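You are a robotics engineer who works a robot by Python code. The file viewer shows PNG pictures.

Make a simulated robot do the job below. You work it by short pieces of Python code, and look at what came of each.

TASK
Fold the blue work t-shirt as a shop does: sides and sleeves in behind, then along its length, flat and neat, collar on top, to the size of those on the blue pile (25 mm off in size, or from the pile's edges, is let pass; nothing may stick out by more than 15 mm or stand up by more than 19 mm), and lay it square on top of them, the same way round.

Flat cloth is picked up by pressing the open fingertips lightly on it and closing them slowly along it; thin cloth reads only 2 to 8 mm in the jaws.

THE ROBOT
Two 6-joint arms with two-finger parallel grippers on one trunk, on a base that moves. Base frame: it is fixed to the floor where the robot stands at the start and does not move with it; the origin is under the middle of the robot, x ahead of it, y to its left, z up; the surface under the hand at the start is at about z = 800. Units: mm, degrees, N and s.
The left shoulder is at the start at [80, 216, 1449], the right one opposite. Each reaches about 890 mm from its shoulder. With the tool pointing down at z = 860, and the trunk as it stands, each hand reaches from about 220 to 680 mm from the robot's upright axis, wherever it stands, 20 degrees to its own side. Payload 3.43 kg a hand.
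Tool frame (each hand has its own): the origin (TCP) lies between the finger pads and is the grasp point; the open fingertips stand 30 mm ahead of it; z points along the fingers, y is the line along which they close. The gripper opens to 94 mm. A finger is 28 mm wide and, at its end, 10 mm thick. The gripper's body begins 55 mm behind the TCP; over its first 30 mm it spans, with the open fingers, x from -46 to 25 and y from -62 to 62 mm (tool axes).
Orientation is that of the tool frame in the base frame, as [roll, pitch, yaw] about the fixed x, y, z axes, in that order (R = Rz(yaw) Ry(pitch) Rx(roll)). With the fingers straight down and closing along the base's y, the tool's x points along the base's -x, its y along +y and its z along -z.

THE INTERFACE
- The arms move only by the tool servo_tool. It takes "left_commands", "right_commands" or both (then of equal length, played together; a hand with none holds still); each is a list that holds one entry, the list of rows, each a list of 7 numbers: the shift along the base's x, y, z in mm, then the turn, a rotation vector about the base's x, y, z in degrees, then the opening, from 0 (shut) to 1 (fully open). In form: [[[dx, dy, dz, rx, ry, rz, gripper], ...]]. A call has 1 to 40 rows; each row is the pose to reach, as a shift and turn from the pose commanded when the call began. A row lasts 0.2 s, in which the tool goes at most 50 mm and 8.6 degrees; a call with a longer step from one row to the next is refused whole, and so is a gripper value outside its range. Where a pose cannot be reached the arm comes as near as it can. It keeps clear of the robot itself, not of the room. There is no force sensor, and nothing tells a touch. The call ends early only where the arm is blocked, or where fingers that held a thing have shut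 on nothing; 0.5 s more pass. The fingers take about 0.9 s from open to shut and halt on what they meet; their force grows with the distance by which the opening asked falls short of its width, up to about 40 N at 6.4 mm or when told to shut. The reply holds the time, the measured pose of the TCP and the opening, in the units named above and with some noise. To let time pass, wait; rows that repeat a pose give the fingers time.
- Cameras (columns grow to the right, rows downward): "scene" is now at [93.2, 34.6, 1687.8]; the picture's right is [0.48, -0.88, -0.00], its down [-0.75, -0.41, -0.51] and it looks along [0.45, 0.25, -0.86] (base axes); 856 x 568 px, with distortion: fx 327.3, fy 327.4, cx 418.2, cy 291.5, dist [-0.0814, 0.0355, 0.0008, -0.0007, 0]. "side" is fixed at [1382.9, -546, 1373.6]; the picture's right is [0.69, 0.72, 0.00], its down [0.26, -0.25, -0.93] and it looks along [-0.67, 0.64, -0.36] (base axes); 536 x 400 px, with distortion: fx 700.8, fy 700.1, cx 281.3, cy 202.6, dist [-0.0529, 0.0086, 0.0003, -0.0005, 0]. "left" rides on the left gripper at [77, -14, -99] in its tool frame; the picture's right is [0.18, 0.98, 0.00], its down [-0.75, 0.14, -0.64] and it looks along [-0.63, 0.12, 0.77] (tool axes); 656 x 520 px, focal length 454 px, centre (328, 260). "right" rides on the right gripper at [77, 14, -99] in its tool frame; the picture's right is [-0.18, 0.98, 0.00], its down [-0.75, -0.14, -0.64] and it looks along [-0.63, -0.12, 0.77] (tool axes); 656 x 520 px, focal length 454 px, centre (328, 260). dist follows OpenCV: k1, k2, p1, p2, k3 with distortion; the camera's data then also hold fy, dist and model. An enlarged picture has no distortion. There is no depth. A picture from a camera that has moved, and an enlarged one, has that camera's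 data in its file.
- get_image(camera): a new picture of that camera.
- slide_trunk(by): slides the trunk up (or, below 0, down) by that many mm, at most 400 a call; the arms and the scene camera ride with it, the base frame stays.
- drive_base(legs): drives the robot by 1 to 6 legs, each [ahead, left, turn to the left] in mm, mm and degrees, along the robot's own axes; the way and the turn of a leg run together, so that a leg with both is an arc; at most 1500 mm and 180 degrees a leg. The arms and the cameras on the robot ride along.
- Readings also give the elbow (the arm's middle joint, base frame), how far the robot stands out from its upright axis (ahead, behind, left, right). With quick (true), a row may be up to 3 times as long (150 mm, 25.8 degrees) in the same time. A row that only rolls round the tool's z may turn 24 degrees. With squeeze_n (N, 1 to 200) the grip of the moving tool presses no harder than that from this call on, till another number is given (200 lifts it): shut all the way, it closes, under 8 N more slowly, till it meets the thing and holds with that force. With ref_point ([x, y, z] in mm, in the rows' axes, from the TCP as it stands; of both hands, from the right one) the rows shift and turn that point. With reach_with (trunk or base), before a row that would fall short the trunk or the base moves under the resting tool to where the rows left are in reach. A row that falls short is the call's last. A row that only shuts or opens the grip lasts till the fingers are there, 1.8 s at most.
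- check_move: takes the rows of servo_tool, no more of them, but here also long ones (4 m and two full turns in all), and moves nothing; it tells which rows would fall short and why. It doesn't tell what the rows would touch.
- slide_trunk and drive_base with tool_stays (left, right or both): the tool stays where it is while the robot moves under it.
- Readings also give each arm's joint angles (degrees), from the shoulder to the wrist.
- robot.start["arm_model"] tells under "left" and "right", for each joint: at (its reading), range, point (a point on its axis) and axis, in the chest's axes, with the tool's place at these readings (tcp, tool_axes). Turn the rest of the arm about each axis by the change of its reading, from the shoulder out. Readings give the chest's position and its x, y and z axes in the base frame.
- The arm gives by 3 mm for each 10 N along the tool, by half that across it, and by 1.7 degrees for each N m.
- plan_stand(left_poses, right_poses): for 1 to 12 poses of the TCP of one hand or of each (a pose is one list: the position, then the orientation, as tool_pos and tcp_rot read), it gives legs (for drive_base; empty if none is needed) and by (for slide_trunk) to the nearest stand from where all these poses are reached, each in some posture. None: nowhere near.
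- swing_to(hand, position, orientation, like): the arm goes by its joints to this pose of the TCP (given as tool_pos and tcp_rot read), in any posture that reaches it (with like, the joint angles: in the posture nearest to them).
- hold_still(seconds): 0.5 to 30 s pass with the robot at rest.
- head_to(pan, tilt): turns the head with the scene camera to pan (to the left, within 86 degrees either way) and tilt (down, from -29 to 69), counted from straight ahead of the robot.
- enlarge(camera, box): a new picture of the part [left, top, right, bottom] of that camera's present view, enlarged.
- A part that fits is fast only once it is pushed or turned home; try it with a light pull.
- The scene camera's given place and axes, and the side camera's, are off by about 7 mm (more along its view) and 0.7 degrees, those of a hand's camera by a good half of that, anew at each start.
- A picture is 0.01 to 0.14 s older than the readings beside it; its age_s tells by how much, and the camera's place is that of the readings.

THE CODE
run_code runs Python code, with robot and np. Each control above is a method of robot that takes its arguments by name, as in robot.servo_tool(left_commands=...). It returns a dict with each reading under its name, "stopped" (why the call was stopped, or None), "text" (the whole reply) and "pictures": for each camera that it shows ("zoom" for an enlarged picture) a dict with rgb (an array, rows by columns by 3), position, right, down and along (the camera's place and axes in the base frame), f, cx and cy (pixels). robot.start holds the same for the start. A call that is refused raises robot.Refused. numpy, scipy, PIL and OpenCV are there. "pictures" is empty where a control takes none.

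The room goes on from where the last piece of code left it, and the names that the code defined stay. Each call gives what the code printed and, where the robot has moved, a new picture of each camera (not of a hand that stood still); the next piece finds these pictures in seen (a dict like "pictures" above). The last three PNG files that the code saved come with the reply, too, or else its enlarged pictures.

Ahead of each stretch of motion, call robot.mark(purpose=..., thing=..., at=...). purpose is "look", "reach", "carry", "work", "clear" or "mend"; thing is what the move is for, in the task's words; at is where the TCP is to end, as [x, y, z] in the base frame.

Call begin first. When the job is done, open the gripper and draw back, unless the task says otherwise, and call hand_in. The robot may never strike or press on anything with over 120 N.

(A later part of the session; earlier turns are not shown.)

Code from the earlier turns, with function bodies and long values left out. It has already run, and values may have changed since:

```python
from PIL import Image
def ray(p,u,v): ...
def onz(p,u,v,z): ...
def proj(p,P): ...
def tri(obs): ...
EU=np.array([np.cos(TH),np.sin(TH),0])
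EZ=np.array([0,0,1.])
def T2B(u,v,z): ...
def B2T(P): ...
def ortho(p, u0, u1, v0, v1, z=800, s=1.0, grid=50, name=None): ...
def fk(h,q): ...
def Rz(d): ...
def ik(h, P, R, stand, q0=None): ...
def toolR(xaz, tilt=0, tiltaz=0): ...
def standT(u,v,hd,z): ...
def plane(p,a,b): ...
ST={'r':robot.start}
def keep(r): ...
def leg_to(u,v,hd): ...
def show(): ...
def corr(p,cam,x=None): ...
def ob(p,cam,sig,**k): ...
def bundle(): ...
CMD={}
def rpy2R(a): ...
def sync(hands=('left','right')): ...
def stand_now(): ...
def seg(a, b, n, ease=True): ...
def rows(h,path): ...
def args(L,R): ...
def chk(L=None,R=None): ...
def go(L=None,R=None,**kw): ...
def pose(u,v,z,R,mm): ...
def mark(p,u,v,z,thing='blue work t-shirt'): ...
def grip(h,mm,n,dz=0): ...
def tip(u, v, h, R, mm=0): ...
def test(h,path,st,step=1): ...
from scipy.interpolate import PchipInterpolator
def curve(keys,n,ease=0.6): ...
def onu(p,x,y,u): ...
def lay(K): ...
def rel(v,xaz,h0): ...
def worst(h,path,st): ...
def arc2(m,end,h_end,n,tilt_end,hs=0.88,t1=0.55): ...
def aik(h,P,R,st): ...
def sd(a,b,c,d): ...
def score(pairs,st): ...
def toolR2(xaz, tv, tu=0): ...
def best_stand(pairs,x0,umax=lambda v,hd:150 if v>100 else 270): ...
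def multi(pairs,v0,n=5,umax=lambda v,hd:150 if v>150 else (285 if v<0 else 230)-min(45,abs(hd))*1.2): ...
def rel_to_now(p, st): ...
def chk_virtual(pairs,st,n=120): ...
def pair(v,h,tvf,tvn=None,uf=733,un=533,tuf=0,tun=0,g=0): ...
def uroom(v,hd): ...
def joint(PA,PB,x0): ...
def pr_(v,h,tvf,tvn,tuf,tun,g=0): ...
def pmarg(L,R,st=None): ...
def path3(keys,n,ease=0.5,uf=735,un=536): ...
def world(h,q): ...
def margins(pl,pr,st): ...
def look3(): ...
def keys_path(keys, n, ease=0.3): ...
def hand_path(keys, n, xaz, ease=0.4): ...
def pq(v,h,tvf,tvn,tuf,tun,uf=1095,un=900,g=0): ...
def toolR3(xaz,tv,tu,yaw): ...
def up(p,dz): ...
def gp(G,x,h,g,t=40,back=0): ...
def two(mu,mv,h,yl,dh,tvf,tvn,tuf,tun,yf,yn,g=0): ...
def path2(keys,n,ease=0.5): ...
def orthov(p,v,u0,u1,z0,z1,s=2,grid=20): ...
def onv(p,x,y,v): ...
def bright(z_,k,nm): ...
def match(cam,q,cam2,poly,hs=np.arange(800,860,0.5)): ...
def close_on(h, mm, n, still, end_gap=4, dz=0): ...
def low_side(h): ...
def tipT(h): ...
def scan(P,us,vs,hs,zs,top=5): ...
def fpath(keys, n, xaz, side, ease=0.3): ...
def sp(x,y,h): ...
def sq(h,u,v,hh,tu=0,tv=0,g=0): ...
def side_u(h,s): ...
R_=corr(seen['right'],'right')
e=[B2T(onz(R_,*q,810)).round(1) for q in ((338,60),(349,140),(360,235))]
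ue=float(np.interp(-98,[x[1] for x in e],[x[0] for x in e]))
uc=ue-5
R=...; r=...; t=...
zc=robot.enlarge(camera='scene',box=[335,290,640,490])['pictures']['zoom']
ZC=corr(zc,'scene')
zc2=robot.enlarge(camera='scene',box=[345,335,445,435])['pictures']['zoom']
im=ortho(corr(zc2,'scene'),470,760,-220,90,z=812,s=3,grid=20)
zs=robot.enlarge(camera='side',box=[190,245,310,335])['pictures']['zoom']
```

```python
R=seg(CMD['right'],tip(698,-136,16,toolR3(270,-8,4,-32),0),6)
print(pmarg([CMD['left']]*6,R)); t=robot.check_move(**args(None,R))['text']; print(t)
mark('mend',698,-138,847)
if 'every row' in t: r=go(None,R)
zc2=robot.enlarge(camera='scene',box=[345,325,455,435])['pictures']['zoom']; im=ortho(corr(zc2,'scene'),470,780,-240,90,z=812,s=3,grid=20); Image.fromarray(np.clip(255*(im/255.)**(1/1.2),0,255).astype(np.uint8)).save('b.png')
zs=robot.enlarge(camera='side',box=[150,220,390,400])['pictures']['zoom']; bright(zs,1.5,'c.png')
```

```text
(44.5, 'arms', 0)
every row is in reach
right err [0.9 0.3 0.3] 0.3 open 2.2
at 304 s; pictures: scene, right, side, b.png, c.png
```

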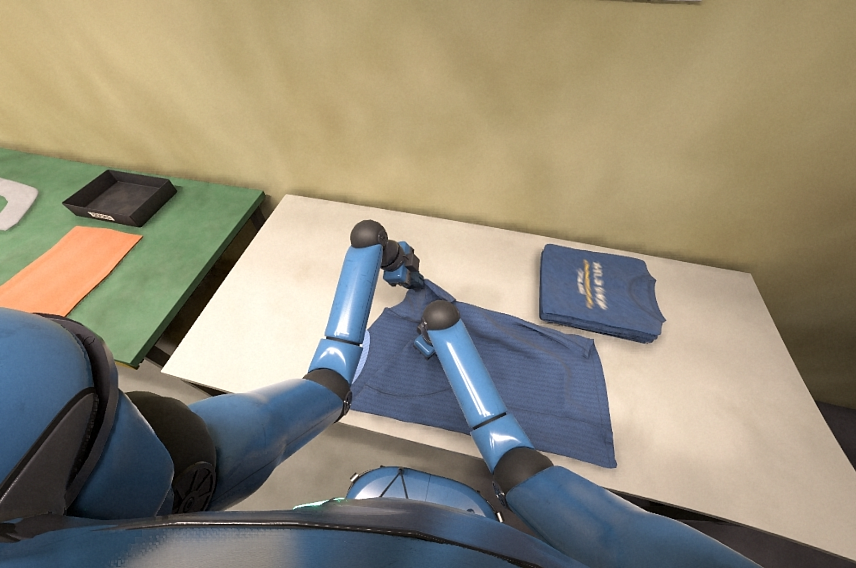

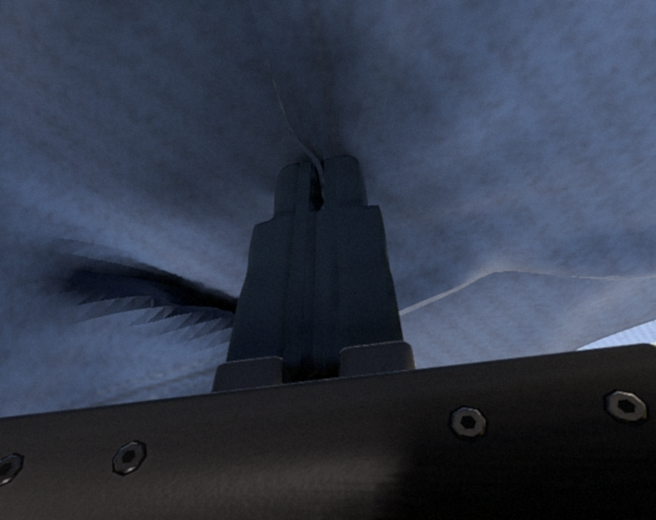

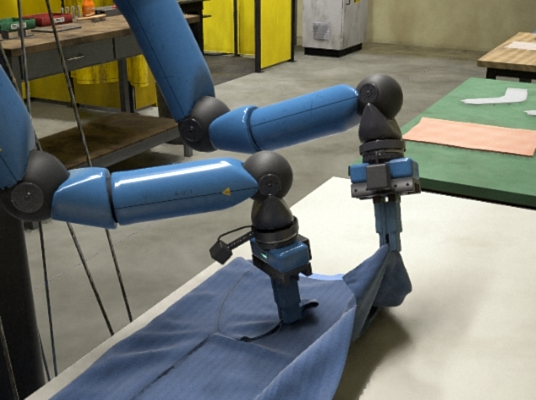

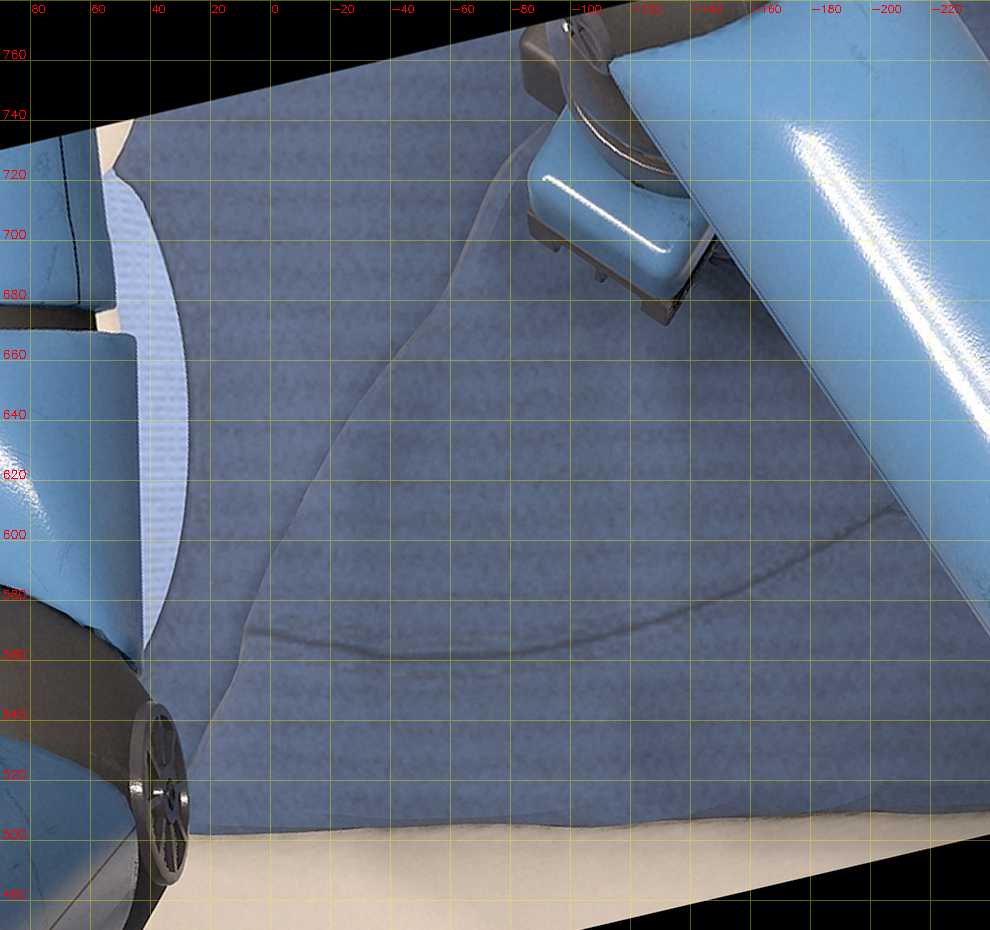

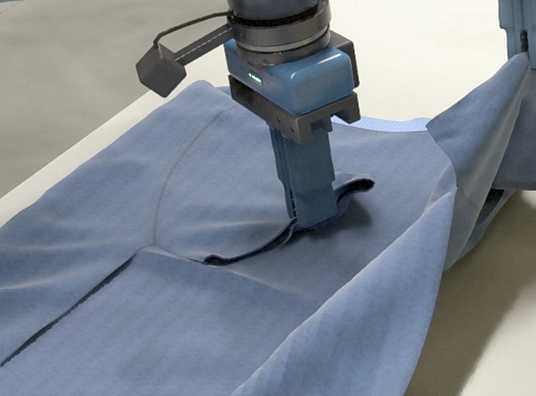

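```python
a=CMD['right']
R=[[a[0],a[1],12/94],[a[0]+EZ*1,a[1],22/94],[a[0]+EZ*6,a[1],28/94],[a[0]+EZ*22,a[1],30/94]]
b=tipT('right')
K=np.array([(b[0],b[1],38,-8,4,-32,30),(700,-190,75,-6,4,-26,33),(720,-380,85,-2,4,-10,40),(762,-535,62,0,4,0,44)])
d=np.r_[0,np.cumsum(np.linalg.norm(np.diff(K[:,:3],axis=0),axis=1))]; f=PchipInterpolator(d/d[-1],K); tt=np.arange(1,13)/12
R+=[tip(u,v,h,toolR3(270,tv,tu,y),g) for u,v,h,tv,tu,y,g in f(0.7*tt+0.3*(0.5-0.5*np.cos(np.pi*tt)))]
print(pmarg([CMD['left']]*len(R),R)); t=robot.check_move(**args(None,R))['text']; print(t)
mark('mend',770,-545,845)
if 'every row' in t: r=go(None,R)
zr=robot.enlarge(camera='right',box=[60,0,560,380])['pictures']['zoom']; bright(zr,1.8,'b.png')
zc=robot.enlarge(camera='scene',box=[335,270,640,490])['pictures']['zoom']; ZC=corr(zc,'scene')
im=ortho(ZC,440,920,-680,120,z=810,s=1.6); Image.fromarray(np.clip(255*(im/255.)**(1/1.2),0,255).astype(np.uint8)).save('a.png')
```

```text
(31.9, 'rq6', 10)
every row is in reach
right err [ 0.5 -0.  -0.2] 0.0 open 44.2
at 309 s; pictures: scene, right, side, b.png, a.png
```

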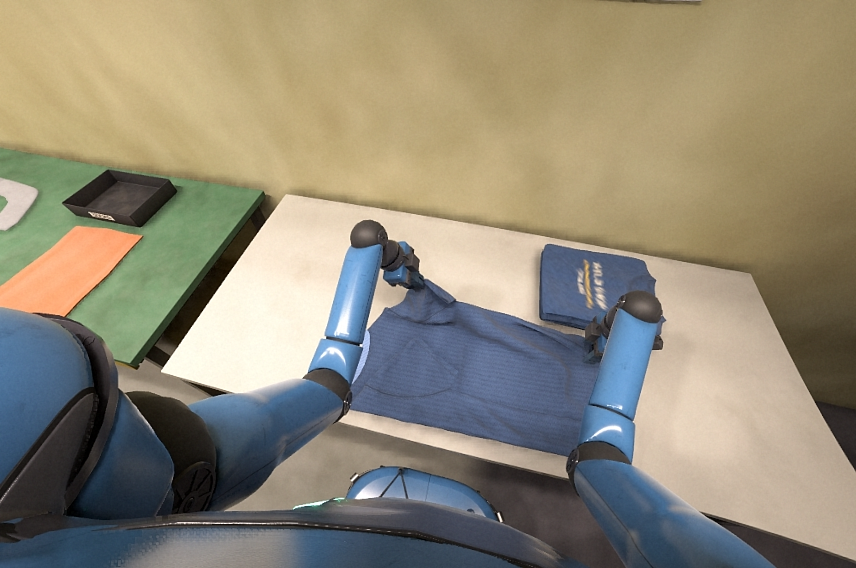

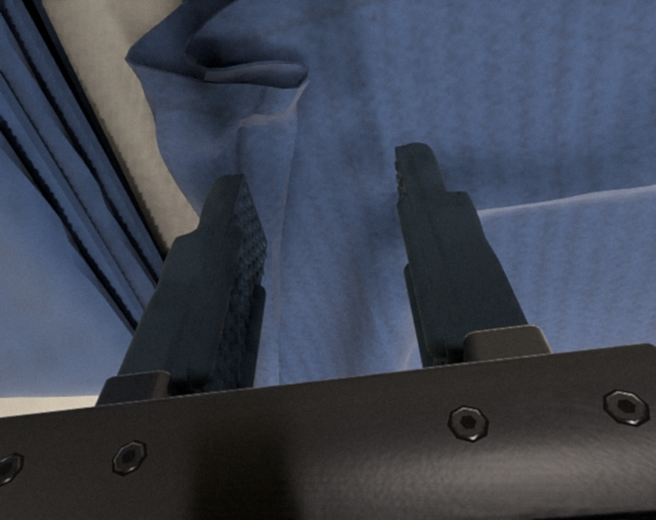

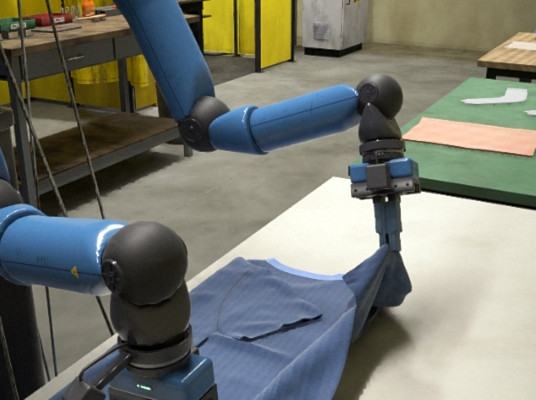

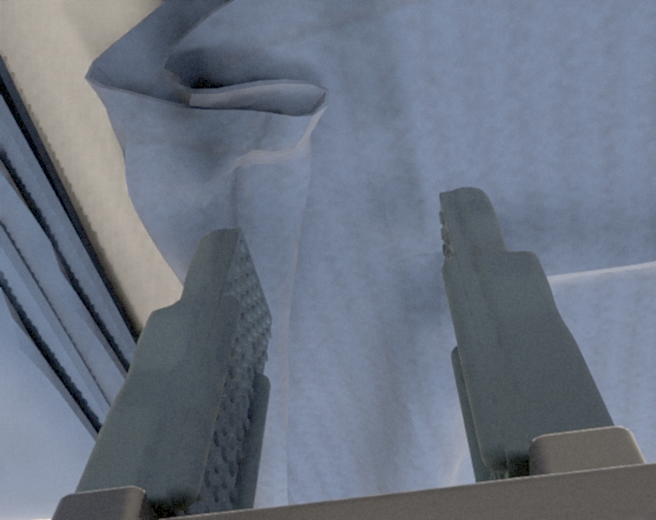

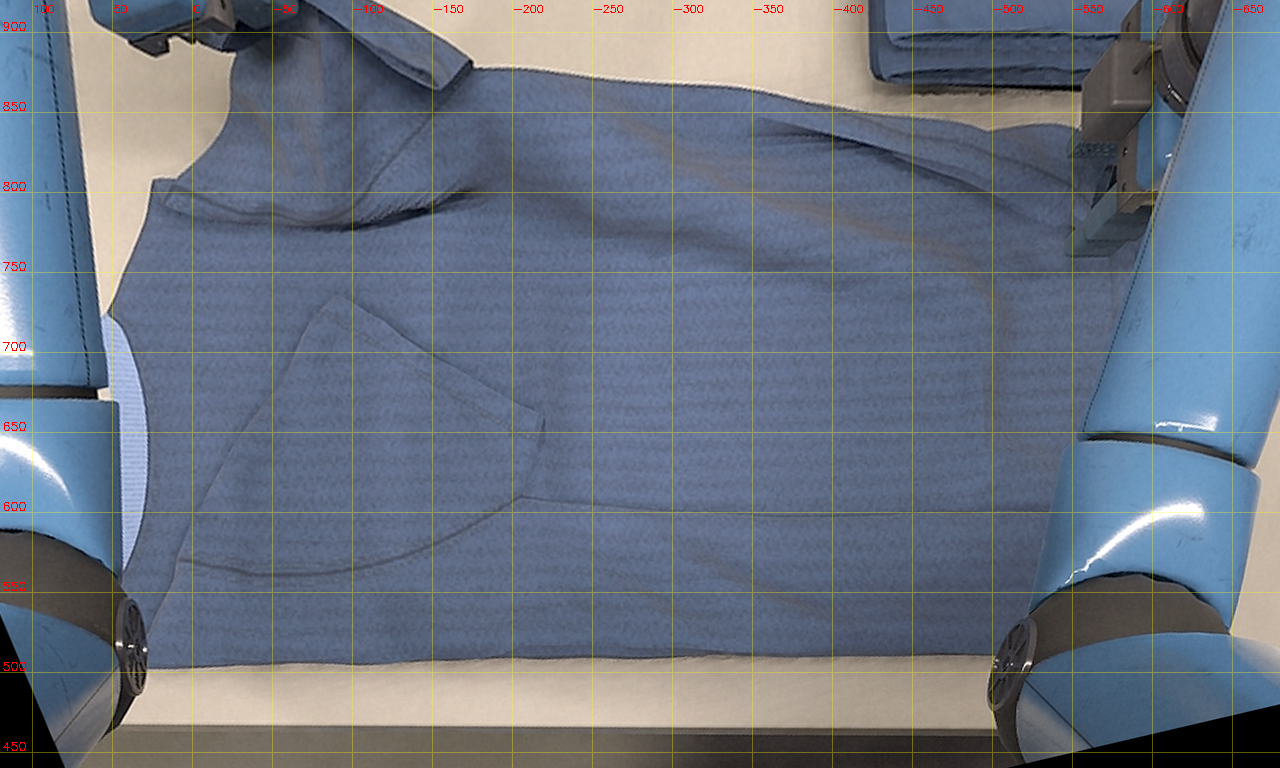

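```python
ZR=corr(zr,'right'); sc=corr(seen['scene'],'scene')
def tri2(cam,q,P):
    px=proj(sc,T2B(*P)); X,e=tri([(cam,*q),(sc,*px)]); return B2T(X).round(1),e
print('corner',tri2(ZR,(326,93),(772,-559,810)),'outer fold',tri2(ZR,(88,75),(839,-580,810)))
poly=np.array([proj(sc,T2B(u,v,810)) for u,v in ((775,-550),(795,-500),(812,-455),(830,-400),(842,-350))])
for q in ((310,160),(300,250),(290,340),(288,450)): print(q,match(ZR,q,sc,poly))
im=ortho(ZR,700,880,-620,-440,z=815,s=4,grid=10); Image.fromarray(np.clip(255*(im/255.)**(1/1.8),0,255).astype(np.uint8)).save('a.png')
print('pleat',B2T(onz(ZR,600,272,812)).round())
```

```text
corner (array([ 768.6, -558.3,  812.7]), [1.9, 1.9]) outer fold (array([ 833.3, -576.2,  817.5]), [0.9, 0.9])
(310, 160) (0.0, array([ 776., -541.,  814.]))
(300, 250) (0.0, array([ 786., -511.,  816.]))
(290, 340) (0.0, array([ 799., -474.,  819.]))
(288, 450) (0.0, array([ 812., -419.,  826.]))
pleat [ 685. -485.  812.]
at 309 s; pictures: a.png
```

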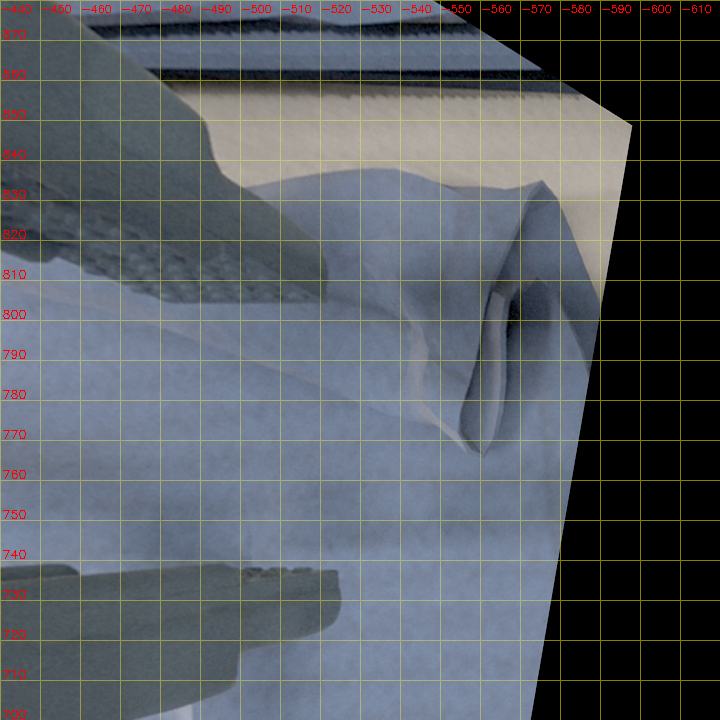

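```python
def ypath(keys,n,xaz,ease=0.4,w=None):
    # keys: u,v,h,tv,tu,yaw,g
    K=np.array(keys,float); d=np.r_[0,np.cumsum(np.linalg.norm(np.diff(K[:,:3],axis=0),axis=1)+1e-3)] if w is None else np.array(w,float)
    f=PchipInterpolator(d/d[-1],K); t=np.arange(1,n+1)/n; t=(1-ease)*t+ease*(0.5-0.5*np.cos(np.pi*t))
    return [tip(u,v,h,toolR3(xaz,a,b,y),max(g,0)) for u,v,h,a,b,y,g in f(np.clip(t,0,1))]
b=tipT('right')
R=ypath([(*b,0,4,0,44),(783,-538,34,0,1,-16,39),(786,-538,20,0,0,-20,38),(786,-538,7.8,0,0,-20,38)],7,270)
sv=CMD['right']; CMD['right']=R[-1]; R+=close_on('right',0,9,side_u('right',1),4); CMD['right']=sv; R+=[R[-1]]*2
t=robot.check_move(**args(None,R))['text']; print(t)
mark('mend',802,-544,839)
if 'every row' in t: r=go(None,R,squeeze_n=25)
print(tipT('right'))
zr=robot.enlarge(camera='right',box=[100,0,520,330])['pictures']['zoom']; bright(zr,2,'b.png')
```

```text
every row is in reach
right err [ 1.3 -0.1  0.2] 0.2 open 3.4
[ 801.97477455 -543.81434244    7.8       ]
at 313 s; pictures: scene, right, side, b.png
```

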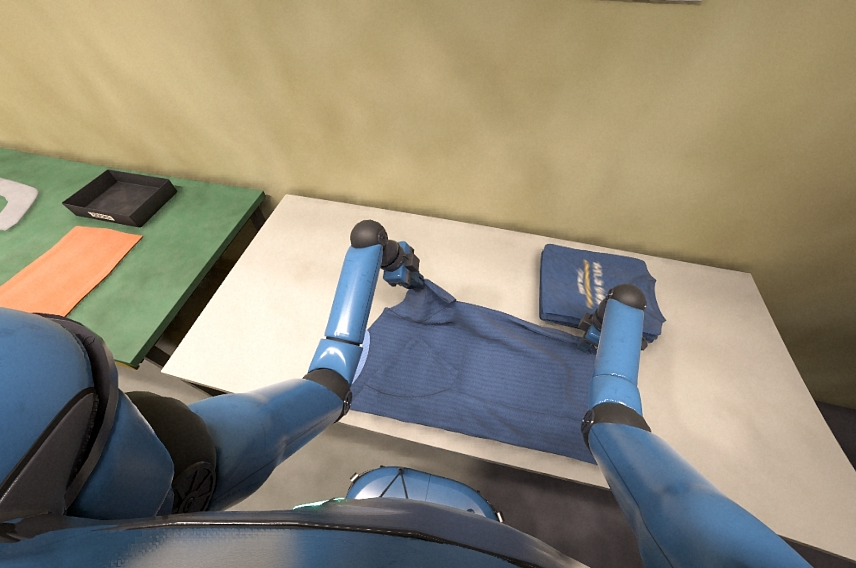

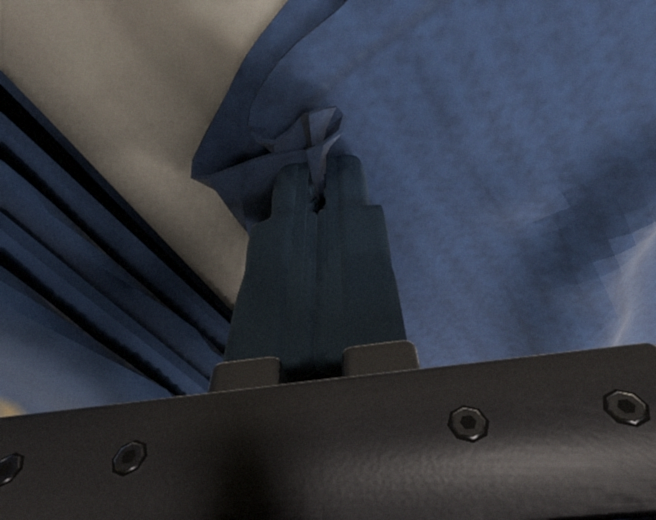

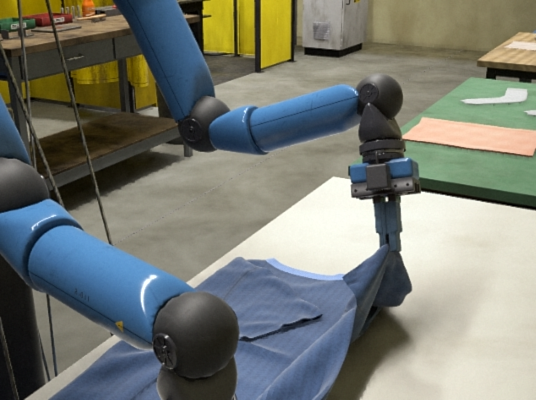

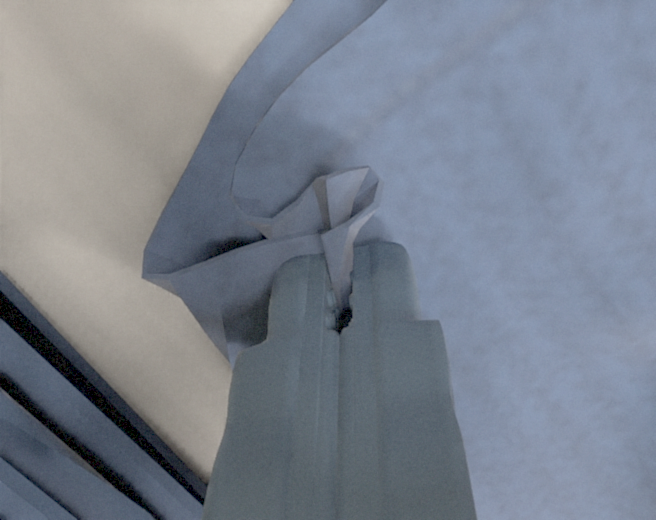

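```python
a=tipT('left'); b=tipT('right'); w=[0,1,2.1,3.1,3.8]
L=ypath([(*a,16,24,0,0),(775,-92,142,11,19,8,0),(695,-104,114,6,14,18,0),(632,-110,62,2,11,27,0),(603,-112,26,0,10,31,0)],16,90,w=w)
R=ypath([(*b,0,0,-20,0),(792,-551,42,0,3,-16,0),(752,-565,66,0,6,-9,0),(705,-577,46,0,8,-3,0),(681,-581,21,0,8,0,0)],16,270,w=w)
print(pmarg(L,R),[round(float(np.linalg.norm(l[0]+30*l[1][:,2]-r_[0]-30*r_[1][:,2]))) for l,r_ in zip(L,R)]); t=robot.check_move(**args(L,R))['text']; print(t)
mark('mend',598,-112,856)
if 'every row' in t: r=go(L,R)
zc=robot.enlarge(camera='scene',box=[335,280,640,490])['pictures']['zoom']; ZC=corr(zc,'scene')
im=ortho(ZC,440,900,-680,120,z=810,s=1.6); Image.fromarray(np.clip(255*(im/255.)**(1/1.2),0,255).astype(np.uint8)).save('a.png')
zs=robot.enlarge(camera='side',box=[150,220,400,400])['pictures']['zoom']; bright(zs,1.5,'c.png')
```

```text
(49.9, 'lq6', 8) [485, 481, 476, 472, 470, 468, 466, 466, 467, 469, 471, 472, 474, 474, 475, 475]
every row is in reach
Traceback (most recent call last):
  File "code139", line 7, in <module>
    if 'every row' in t: r=go(L,R)
                           ~~^^^^^
  File "code13", line 30, in go
    r=keep(robot.servo_tool(**args(L,R),**kw))
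           ~~~~~~~~~~~~~~~~^^^^^^^^^^^^^^^^^^
Refused: row 1 steps farther than a row can; nothing moved
at 313 s; pictures: scene, side
```

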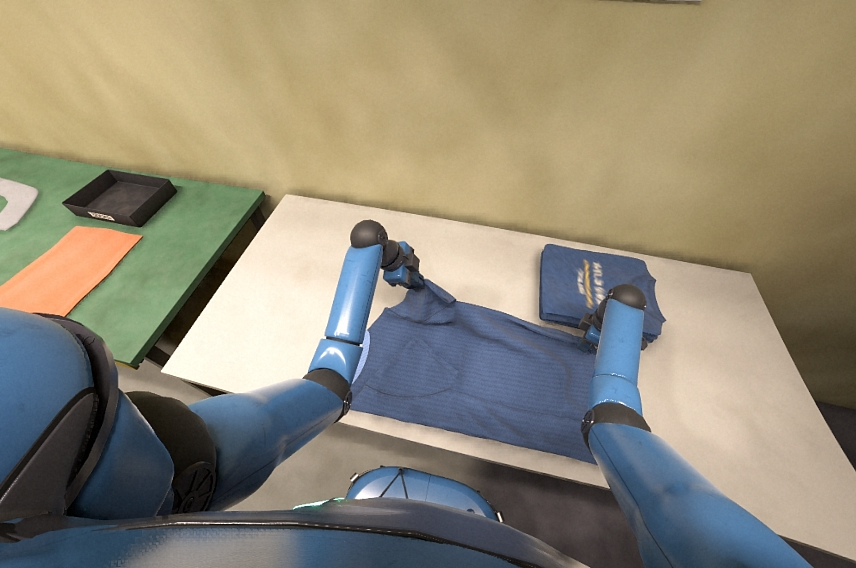

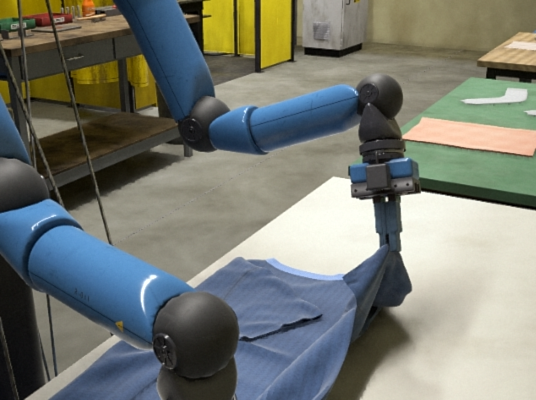

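```python
L=ypath([(*a,24,16,0,0),(775,-92,142,15,14,8,0),(695,-104,114,8,12,18,0),(632,-110,62,3,11,27,0),(603,-112,26,0,10,31,0)],16,90,w=w)
print(pmarg(L,R)); t=robot.check_move(**args(L,R))['text']; print(t)
mark('mend',598,-112,856)
if 'every row' in t: r=go(L,R)
zc=robot.enlarge(camera='scene',box=[335,280,640,490])['pictures']['zoom']; ZC=corr(zc,'scene')
im=ortho(ZC,440,900,-680,120,z=810,s=1.6); Image.fromarray(np.clip(255*(im/255.)**(1/1.2),0,255).astype(np.uint8)).save('a.png')
zs=robot.enlarge(camera='side',box=[150,220,400,400])['pictures']['zoom']; bright(zs,1.5,'c.png')
```

```text
(48.4, 'lq6', 7)
every row is in reach
left err [ 0.8  0.1 -0.3] 0.3 open 3.6
right err [ 1.4  0.1 -0.3] 0.2 open 3.4
at 317 s; pictures: scene, right, left, side, a.png, c.png
```

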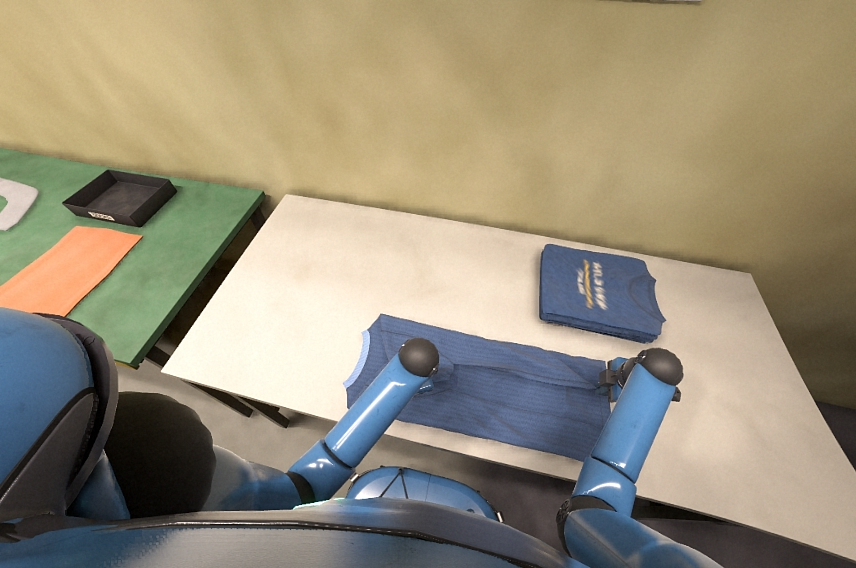

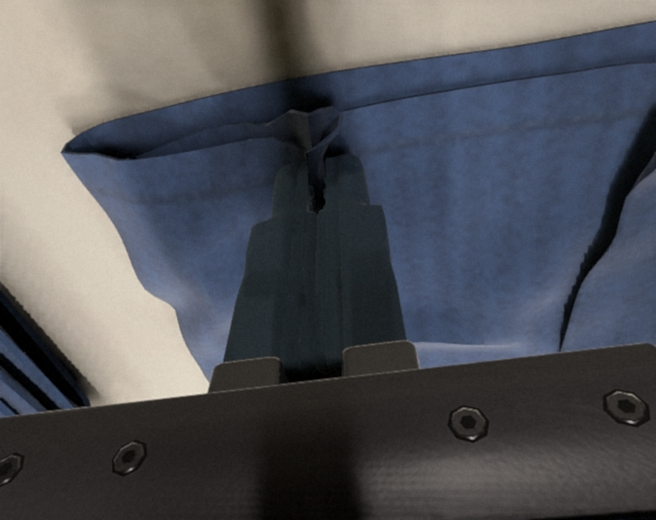

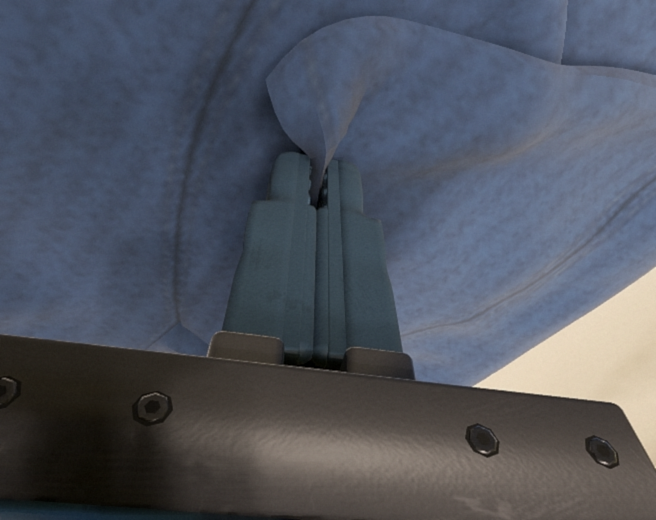

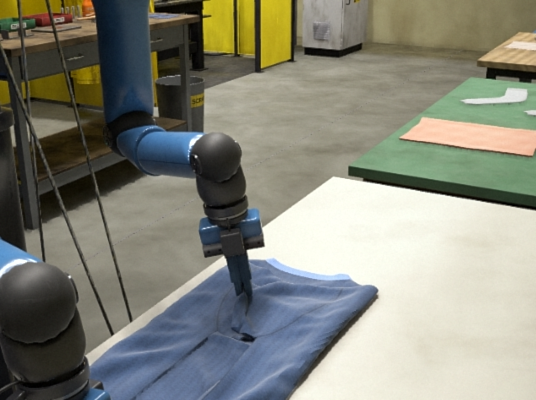

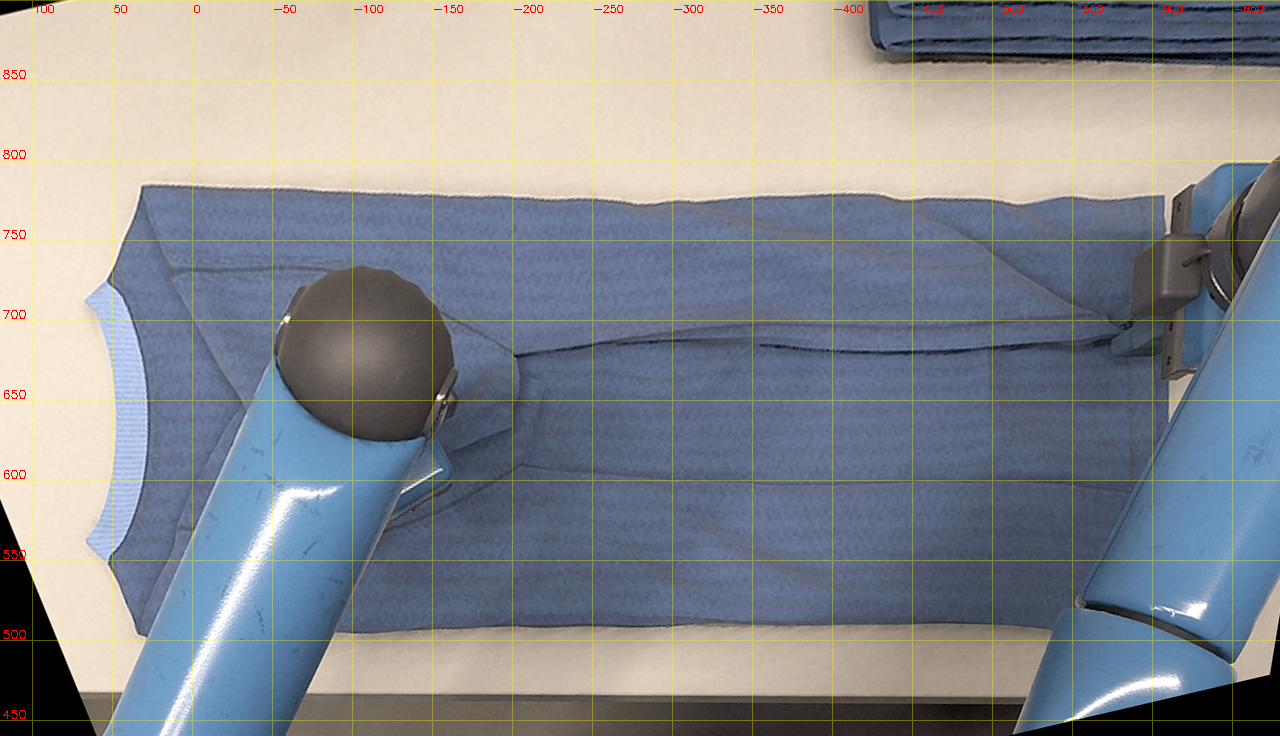

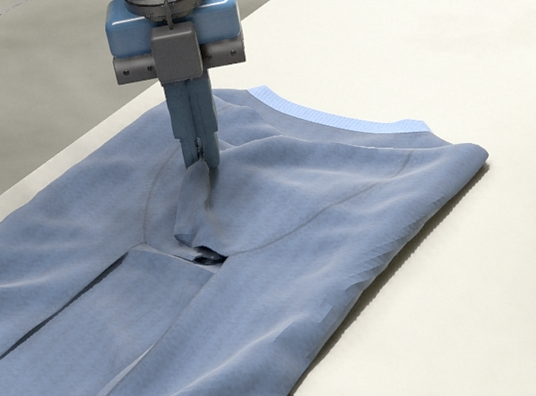

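```python
L=seg(CMD['left'],tip(583,-125,22,toolR3(90,0,10,32),0),5); R=seg(CMD['right'],tip(664,-583,17,toolR3(270,0,8,0),0),5)
def release(p,h,side,gs=(12,22,32),dz=(0,1,4)):
    # opens with the finger on 'side' of tool y kept still
    return [[p[0]-side*p[1][:,1]*(g-4)/2*0.5+EZ*z,p[1],g/94] for g,z in zip(gs,dz)]
sl=int(np.sign(L[-1][1][:,1]@EU)); sr=int(np.sign(R[-1][1][:,1]@EU))
L+=release(L[-1],'left',sl); R+=release(R[-1],'right',sr)
L+=seg(L[-1],[L[-1][0]+EZ*55,L[-1][1],36/94],4); R+=seg(R[-1],[R[-1][0]+EZ*55,R[-1][1],36/94],4)
print(pmarg(L,R)); t=robot.check_move(**args(L,R))['text']; print(t)
mark('mend',578,-128,910)
if 'every row' in t: r=go(L,R)
zc=robot.enlarge(camera='scene',box=[335,280,640,490])['pictures']['zoom']; ZC=corr(zc,'scene')
im=ortho(ZC,440,900,-680,120,z=810,s=1.6); Image.fromarray(np.clip(255*(im/255.)**(1/1.2),0,255).astype(np.uint8)).save('a.png')
zs=robot.enlarge(camera='side',box=[150,220,400,400])['pictures']['zoom']; bright(zs,1.5,'c.png')
```

```text
(28.2, 'lq6', 11)
every row is in reach
left err [ 1.5 -0.3 -0.1] 0.2 open 35.6
right err [ 0.7 -0.  -0.3] 0.2 open 35.3
at 321 s; pictures: scene, right, left, side, a.png, c.png
```

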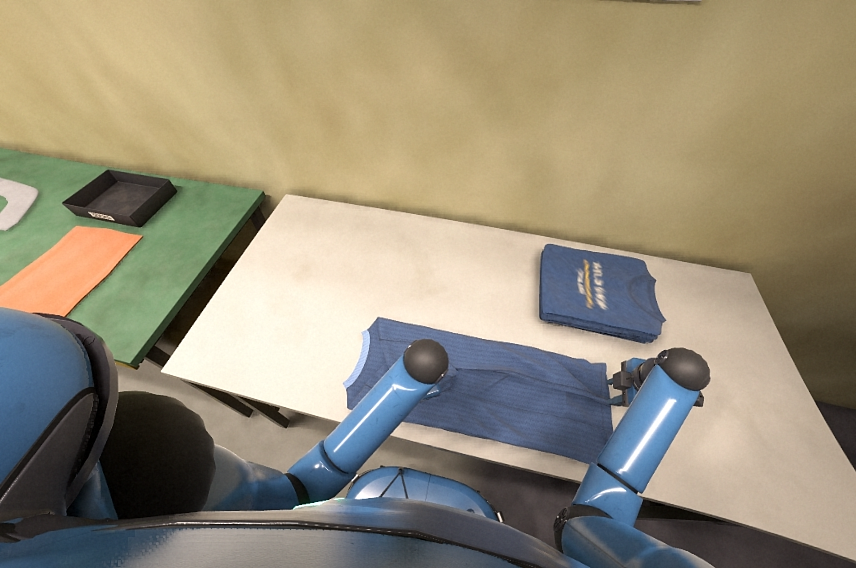

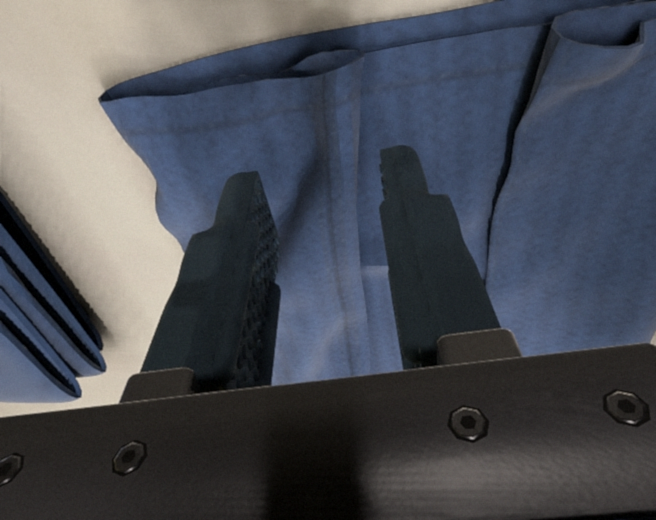

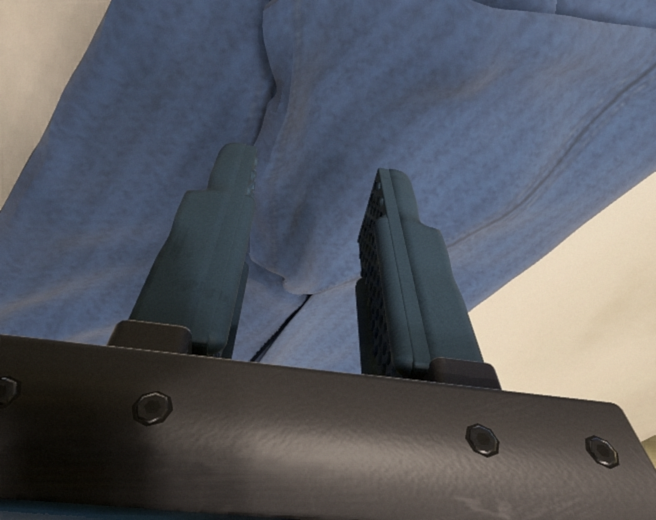

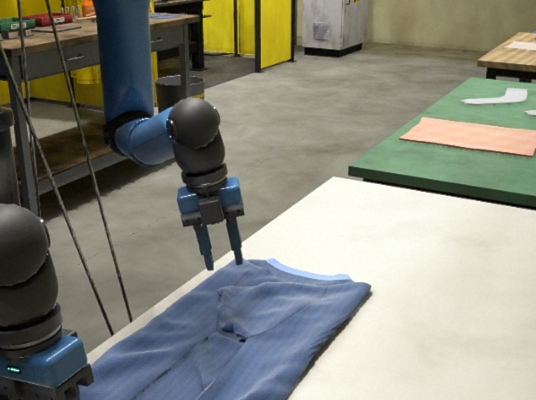

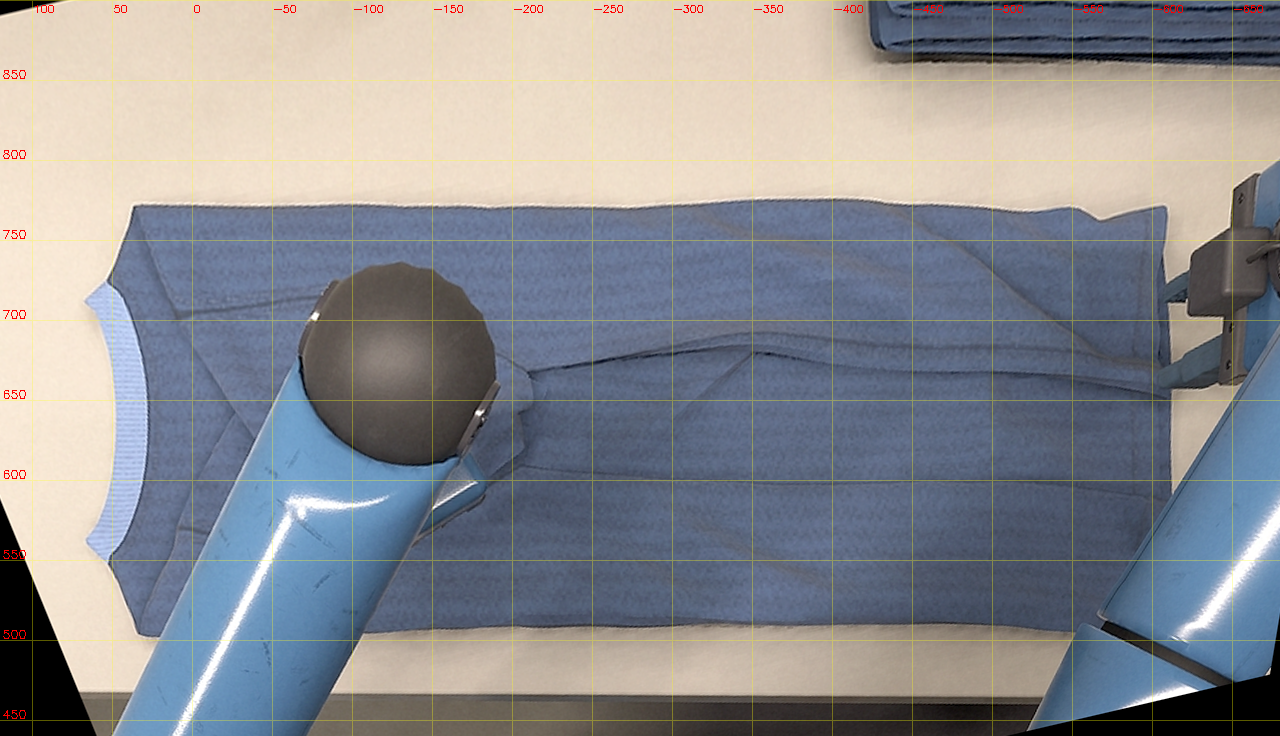

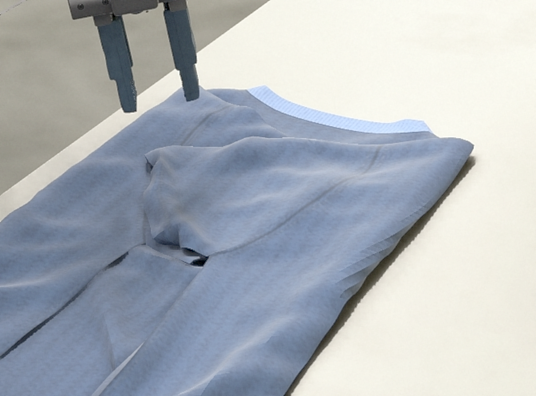

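```python
res=[]
for ub in (130,160,190,220,250):
  for hd in (-65,-60,-55,-50,-45,-40):
    for z in (1270,1315,1350,1390):
        st=standT(ub,0,hd,z)
        pin=[o for o in range(-560,-250,10) if score([pair(o,1,0,0,735,540,6,0)],st)[0]>12]
        lay=[o for o in range(-450,-150,10) if score([pair(o,25,38,33,735,540,5,3)],st)[0]>12]
        if pin and lay:
            o0,o1=min(pin),max(lay)
            m=score([pair(o0+75,165,30,36,735,540,8,8)],st)
            res.append((o1-o0,ub,hd,z,o0,o1,m[:2]))
res.sort(reverse=True)
for r_ in res[:14]: print(r_)
```

```text
(190, 250, -50, 1270, -490, -300, (-5.4, 'rq6'))
(190, 250, -55, 1270, -520, -330, (9.4, 'rq6'))
(190, 250, -60, 1270, -540, -350, (22.0, 'rq6'))
(180, 250, -65, 1270, -560, -380, (35.4, 'rq6'))
(180, 220, -50, 1270, -480, -300, (-2.0, 'rq6'))
(170, 250, -40, 1315, -430, -260, (-8.2, 'rq6'))
(170, 250, -45, 1315, -450, -280, (3.0, 'rq6'))
(170, 250, -50, 1315, -470, -300, (14.2, 'rq6'))
(170, 250, -55, 1315, -500, -330, (28.7, 'rq6'))
(170, 250, -60, 1315, -520, -350, (40.7, 'rq6'))
(170, 220, -55, 1270, -500, -330, (10.3, 'rq6'))
(170, 190, -45, 1270, -440, -270, (-12.3, 'rq6'))
(170, 190, -50, 1270, -470, -300, (2.5, 'rq6'))
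(160, 250, -65, 1315, -540, -380, (53.4, 'rq6'))
at 321 s; pictures: none, as the robot has not moved
```

```python
stN=standT(190,-125,-52,1290)
print('pinch',score([pair(-597,1,0,0,735,540,6,0)],stN),'lift',score([pair(-545,155,30,36,735,540,8,8)],stN))
st2=standT(190,312,-52,1290)
print('lay',score([pair(-108,155,30,36,735,540,8,8),pair(-50,85,34,35,735,540,6,5),pair(2,25,38,33,735,540,5,3)],st2))
P=pair(-598,55,3,3,735,540,8,3,40)
pl=rel_to_now(P[0],stN); pr=rel_to_now(P[1],stN); print(B2T(pl[0]).round(),B2T(pr[0]).round())
L=seg(CMD['left'],pl,14); R=seg(CMD['right'],pr,14)
print(pmarg(L,R)); t=robot.check_move(**args(L,R))['text']; print(t)
```

```text
pinch (10.6, 'lreach', 0) lift (27.2, 'rq6', 0)
lay (14.2, 'rin', 2)
[922. -68. 985.] [ 803. -219.  985.]
(15.7, 'rq6', 8)
every row is in reach
at 321 s; pictures: scene, side
```

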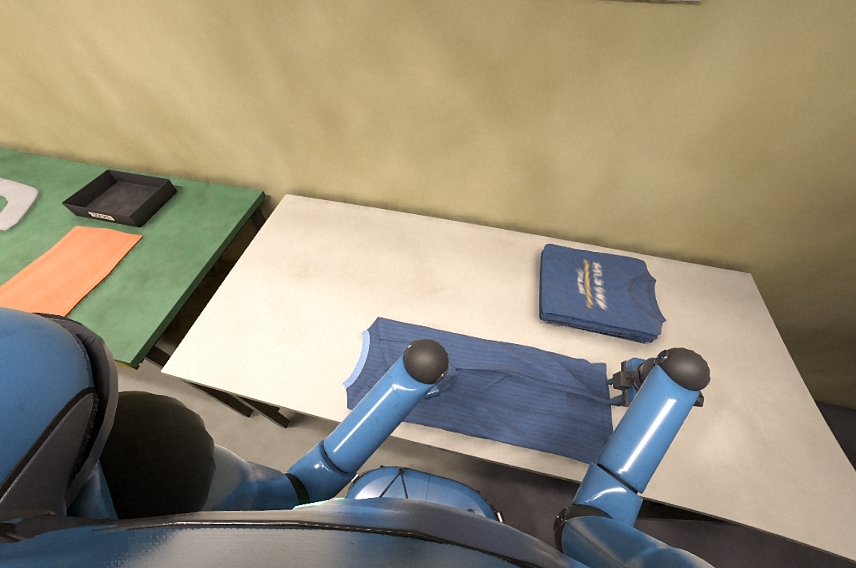

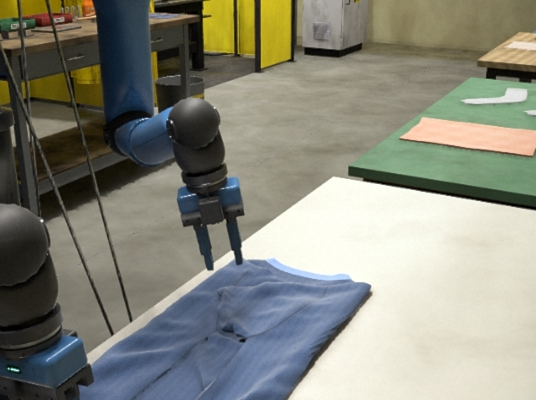

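```python
zs=robot.enlarge(camera='side',box=[195,265,315,355])['pictures']['zoom']; bright(zs,1.3,'a.png'); ZS=corr(zs,'side')
zl=robot.enlarge(camera='left',box=[130,0,560,360])['pictures']['zoom']; bright(zl,1.3,'b.png'); ZL=corr(zl,'left')
im=ortho(ZL,500,780,-260,0,z=818,s=3,grid=20); Image.fromarray(np.clip(255*(im/255.)**(1/1.3),0,255).astype(np.uint8)).save('c.png')
```

```text
at 321 s; pictures: a.png, b.png, c.png
```

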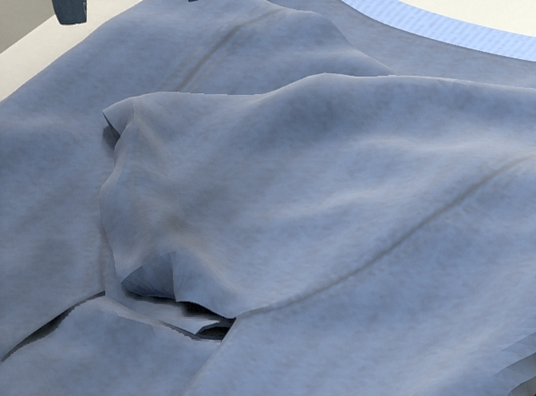

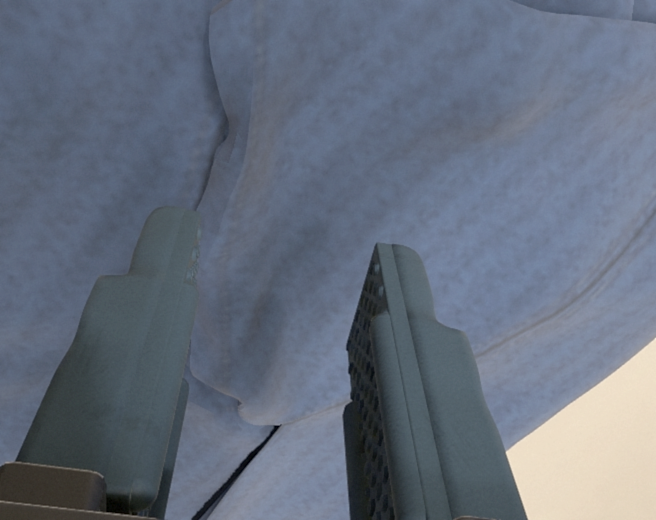

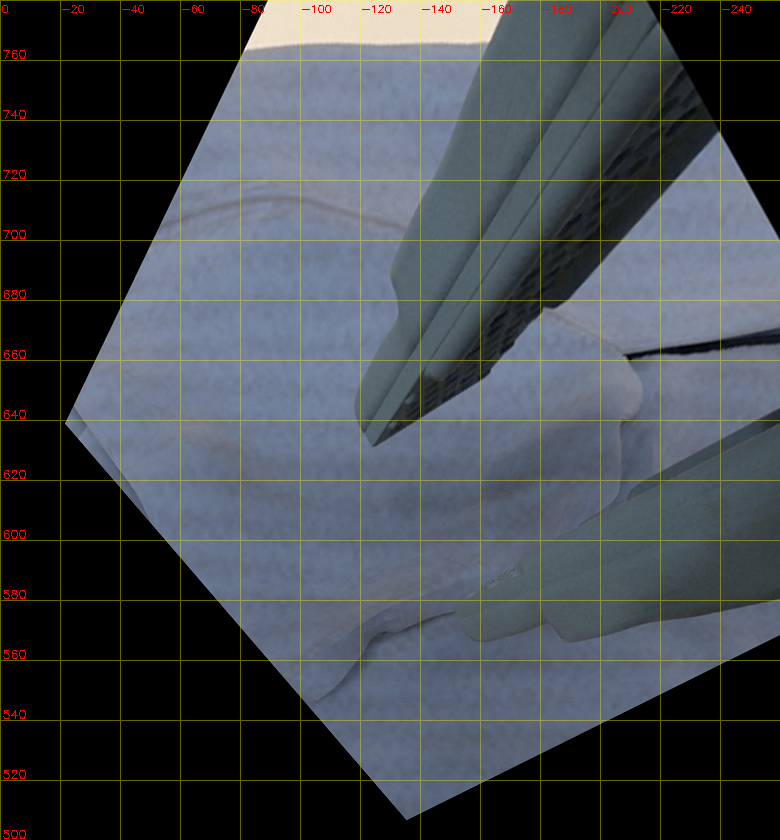

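```python
mark('reach',540,-598,832)
r=go(L,R)
r=keep(robot.drive_base(legs=[leg_to(190,-130,-52)]))
r=keep(robot.slide_trunk(by=1290-ST['r']['chest position'][2])); sync(); show(); print(tipT('left').round(),tipT('right').round())
L_=corr(robot.get_image(camera='left')['pictures']['left'],'left'); R_=corr(robot.get_image(camera='right')['pictures']['right'],'right')
im=np.hstack([ortho(L_,640,820,-680,-520,z=806,s=3.5,grid=10),ortho(R_,460,640,-680,-520,z=806,s=3.5,grid=10)]); Image.fromarray(np.clip(255*(im/255.)**(1/1.5),0,255).astype(np.uint8)).save('a.png')
```

```text
left err [ 1.8  0.2 -0.3] 0.1 open 38.6
right err [ 0.4  0.5 -0.2] 0.2 open 38.4
t 328.5 stand [ 193.7 -128.8] -52.2 chest z 1289.8 head [14.0, 56.0]
left [ 735.6 -604.5  886.2] [177.0, -8.0, 20.5] open 38.6 q [-8.7, 46.4, 0.0, 54.3, -5.6, -94.2, -119.4] elbow [ 553. -315. 1067.]
right [ 542.8 -603.3  886. ] [-176.9, 3.2, -159.8] open 38.4 q [-22.3, 32.0, 0.0, 80.7, -1.1, -108.3, -30.5] elbow [ 265. -438. 1002.]
[ 740. -606.   56.] [ 544. -605.   55.]
at 329 s; pictures: scene, right, left, side, a.png
```

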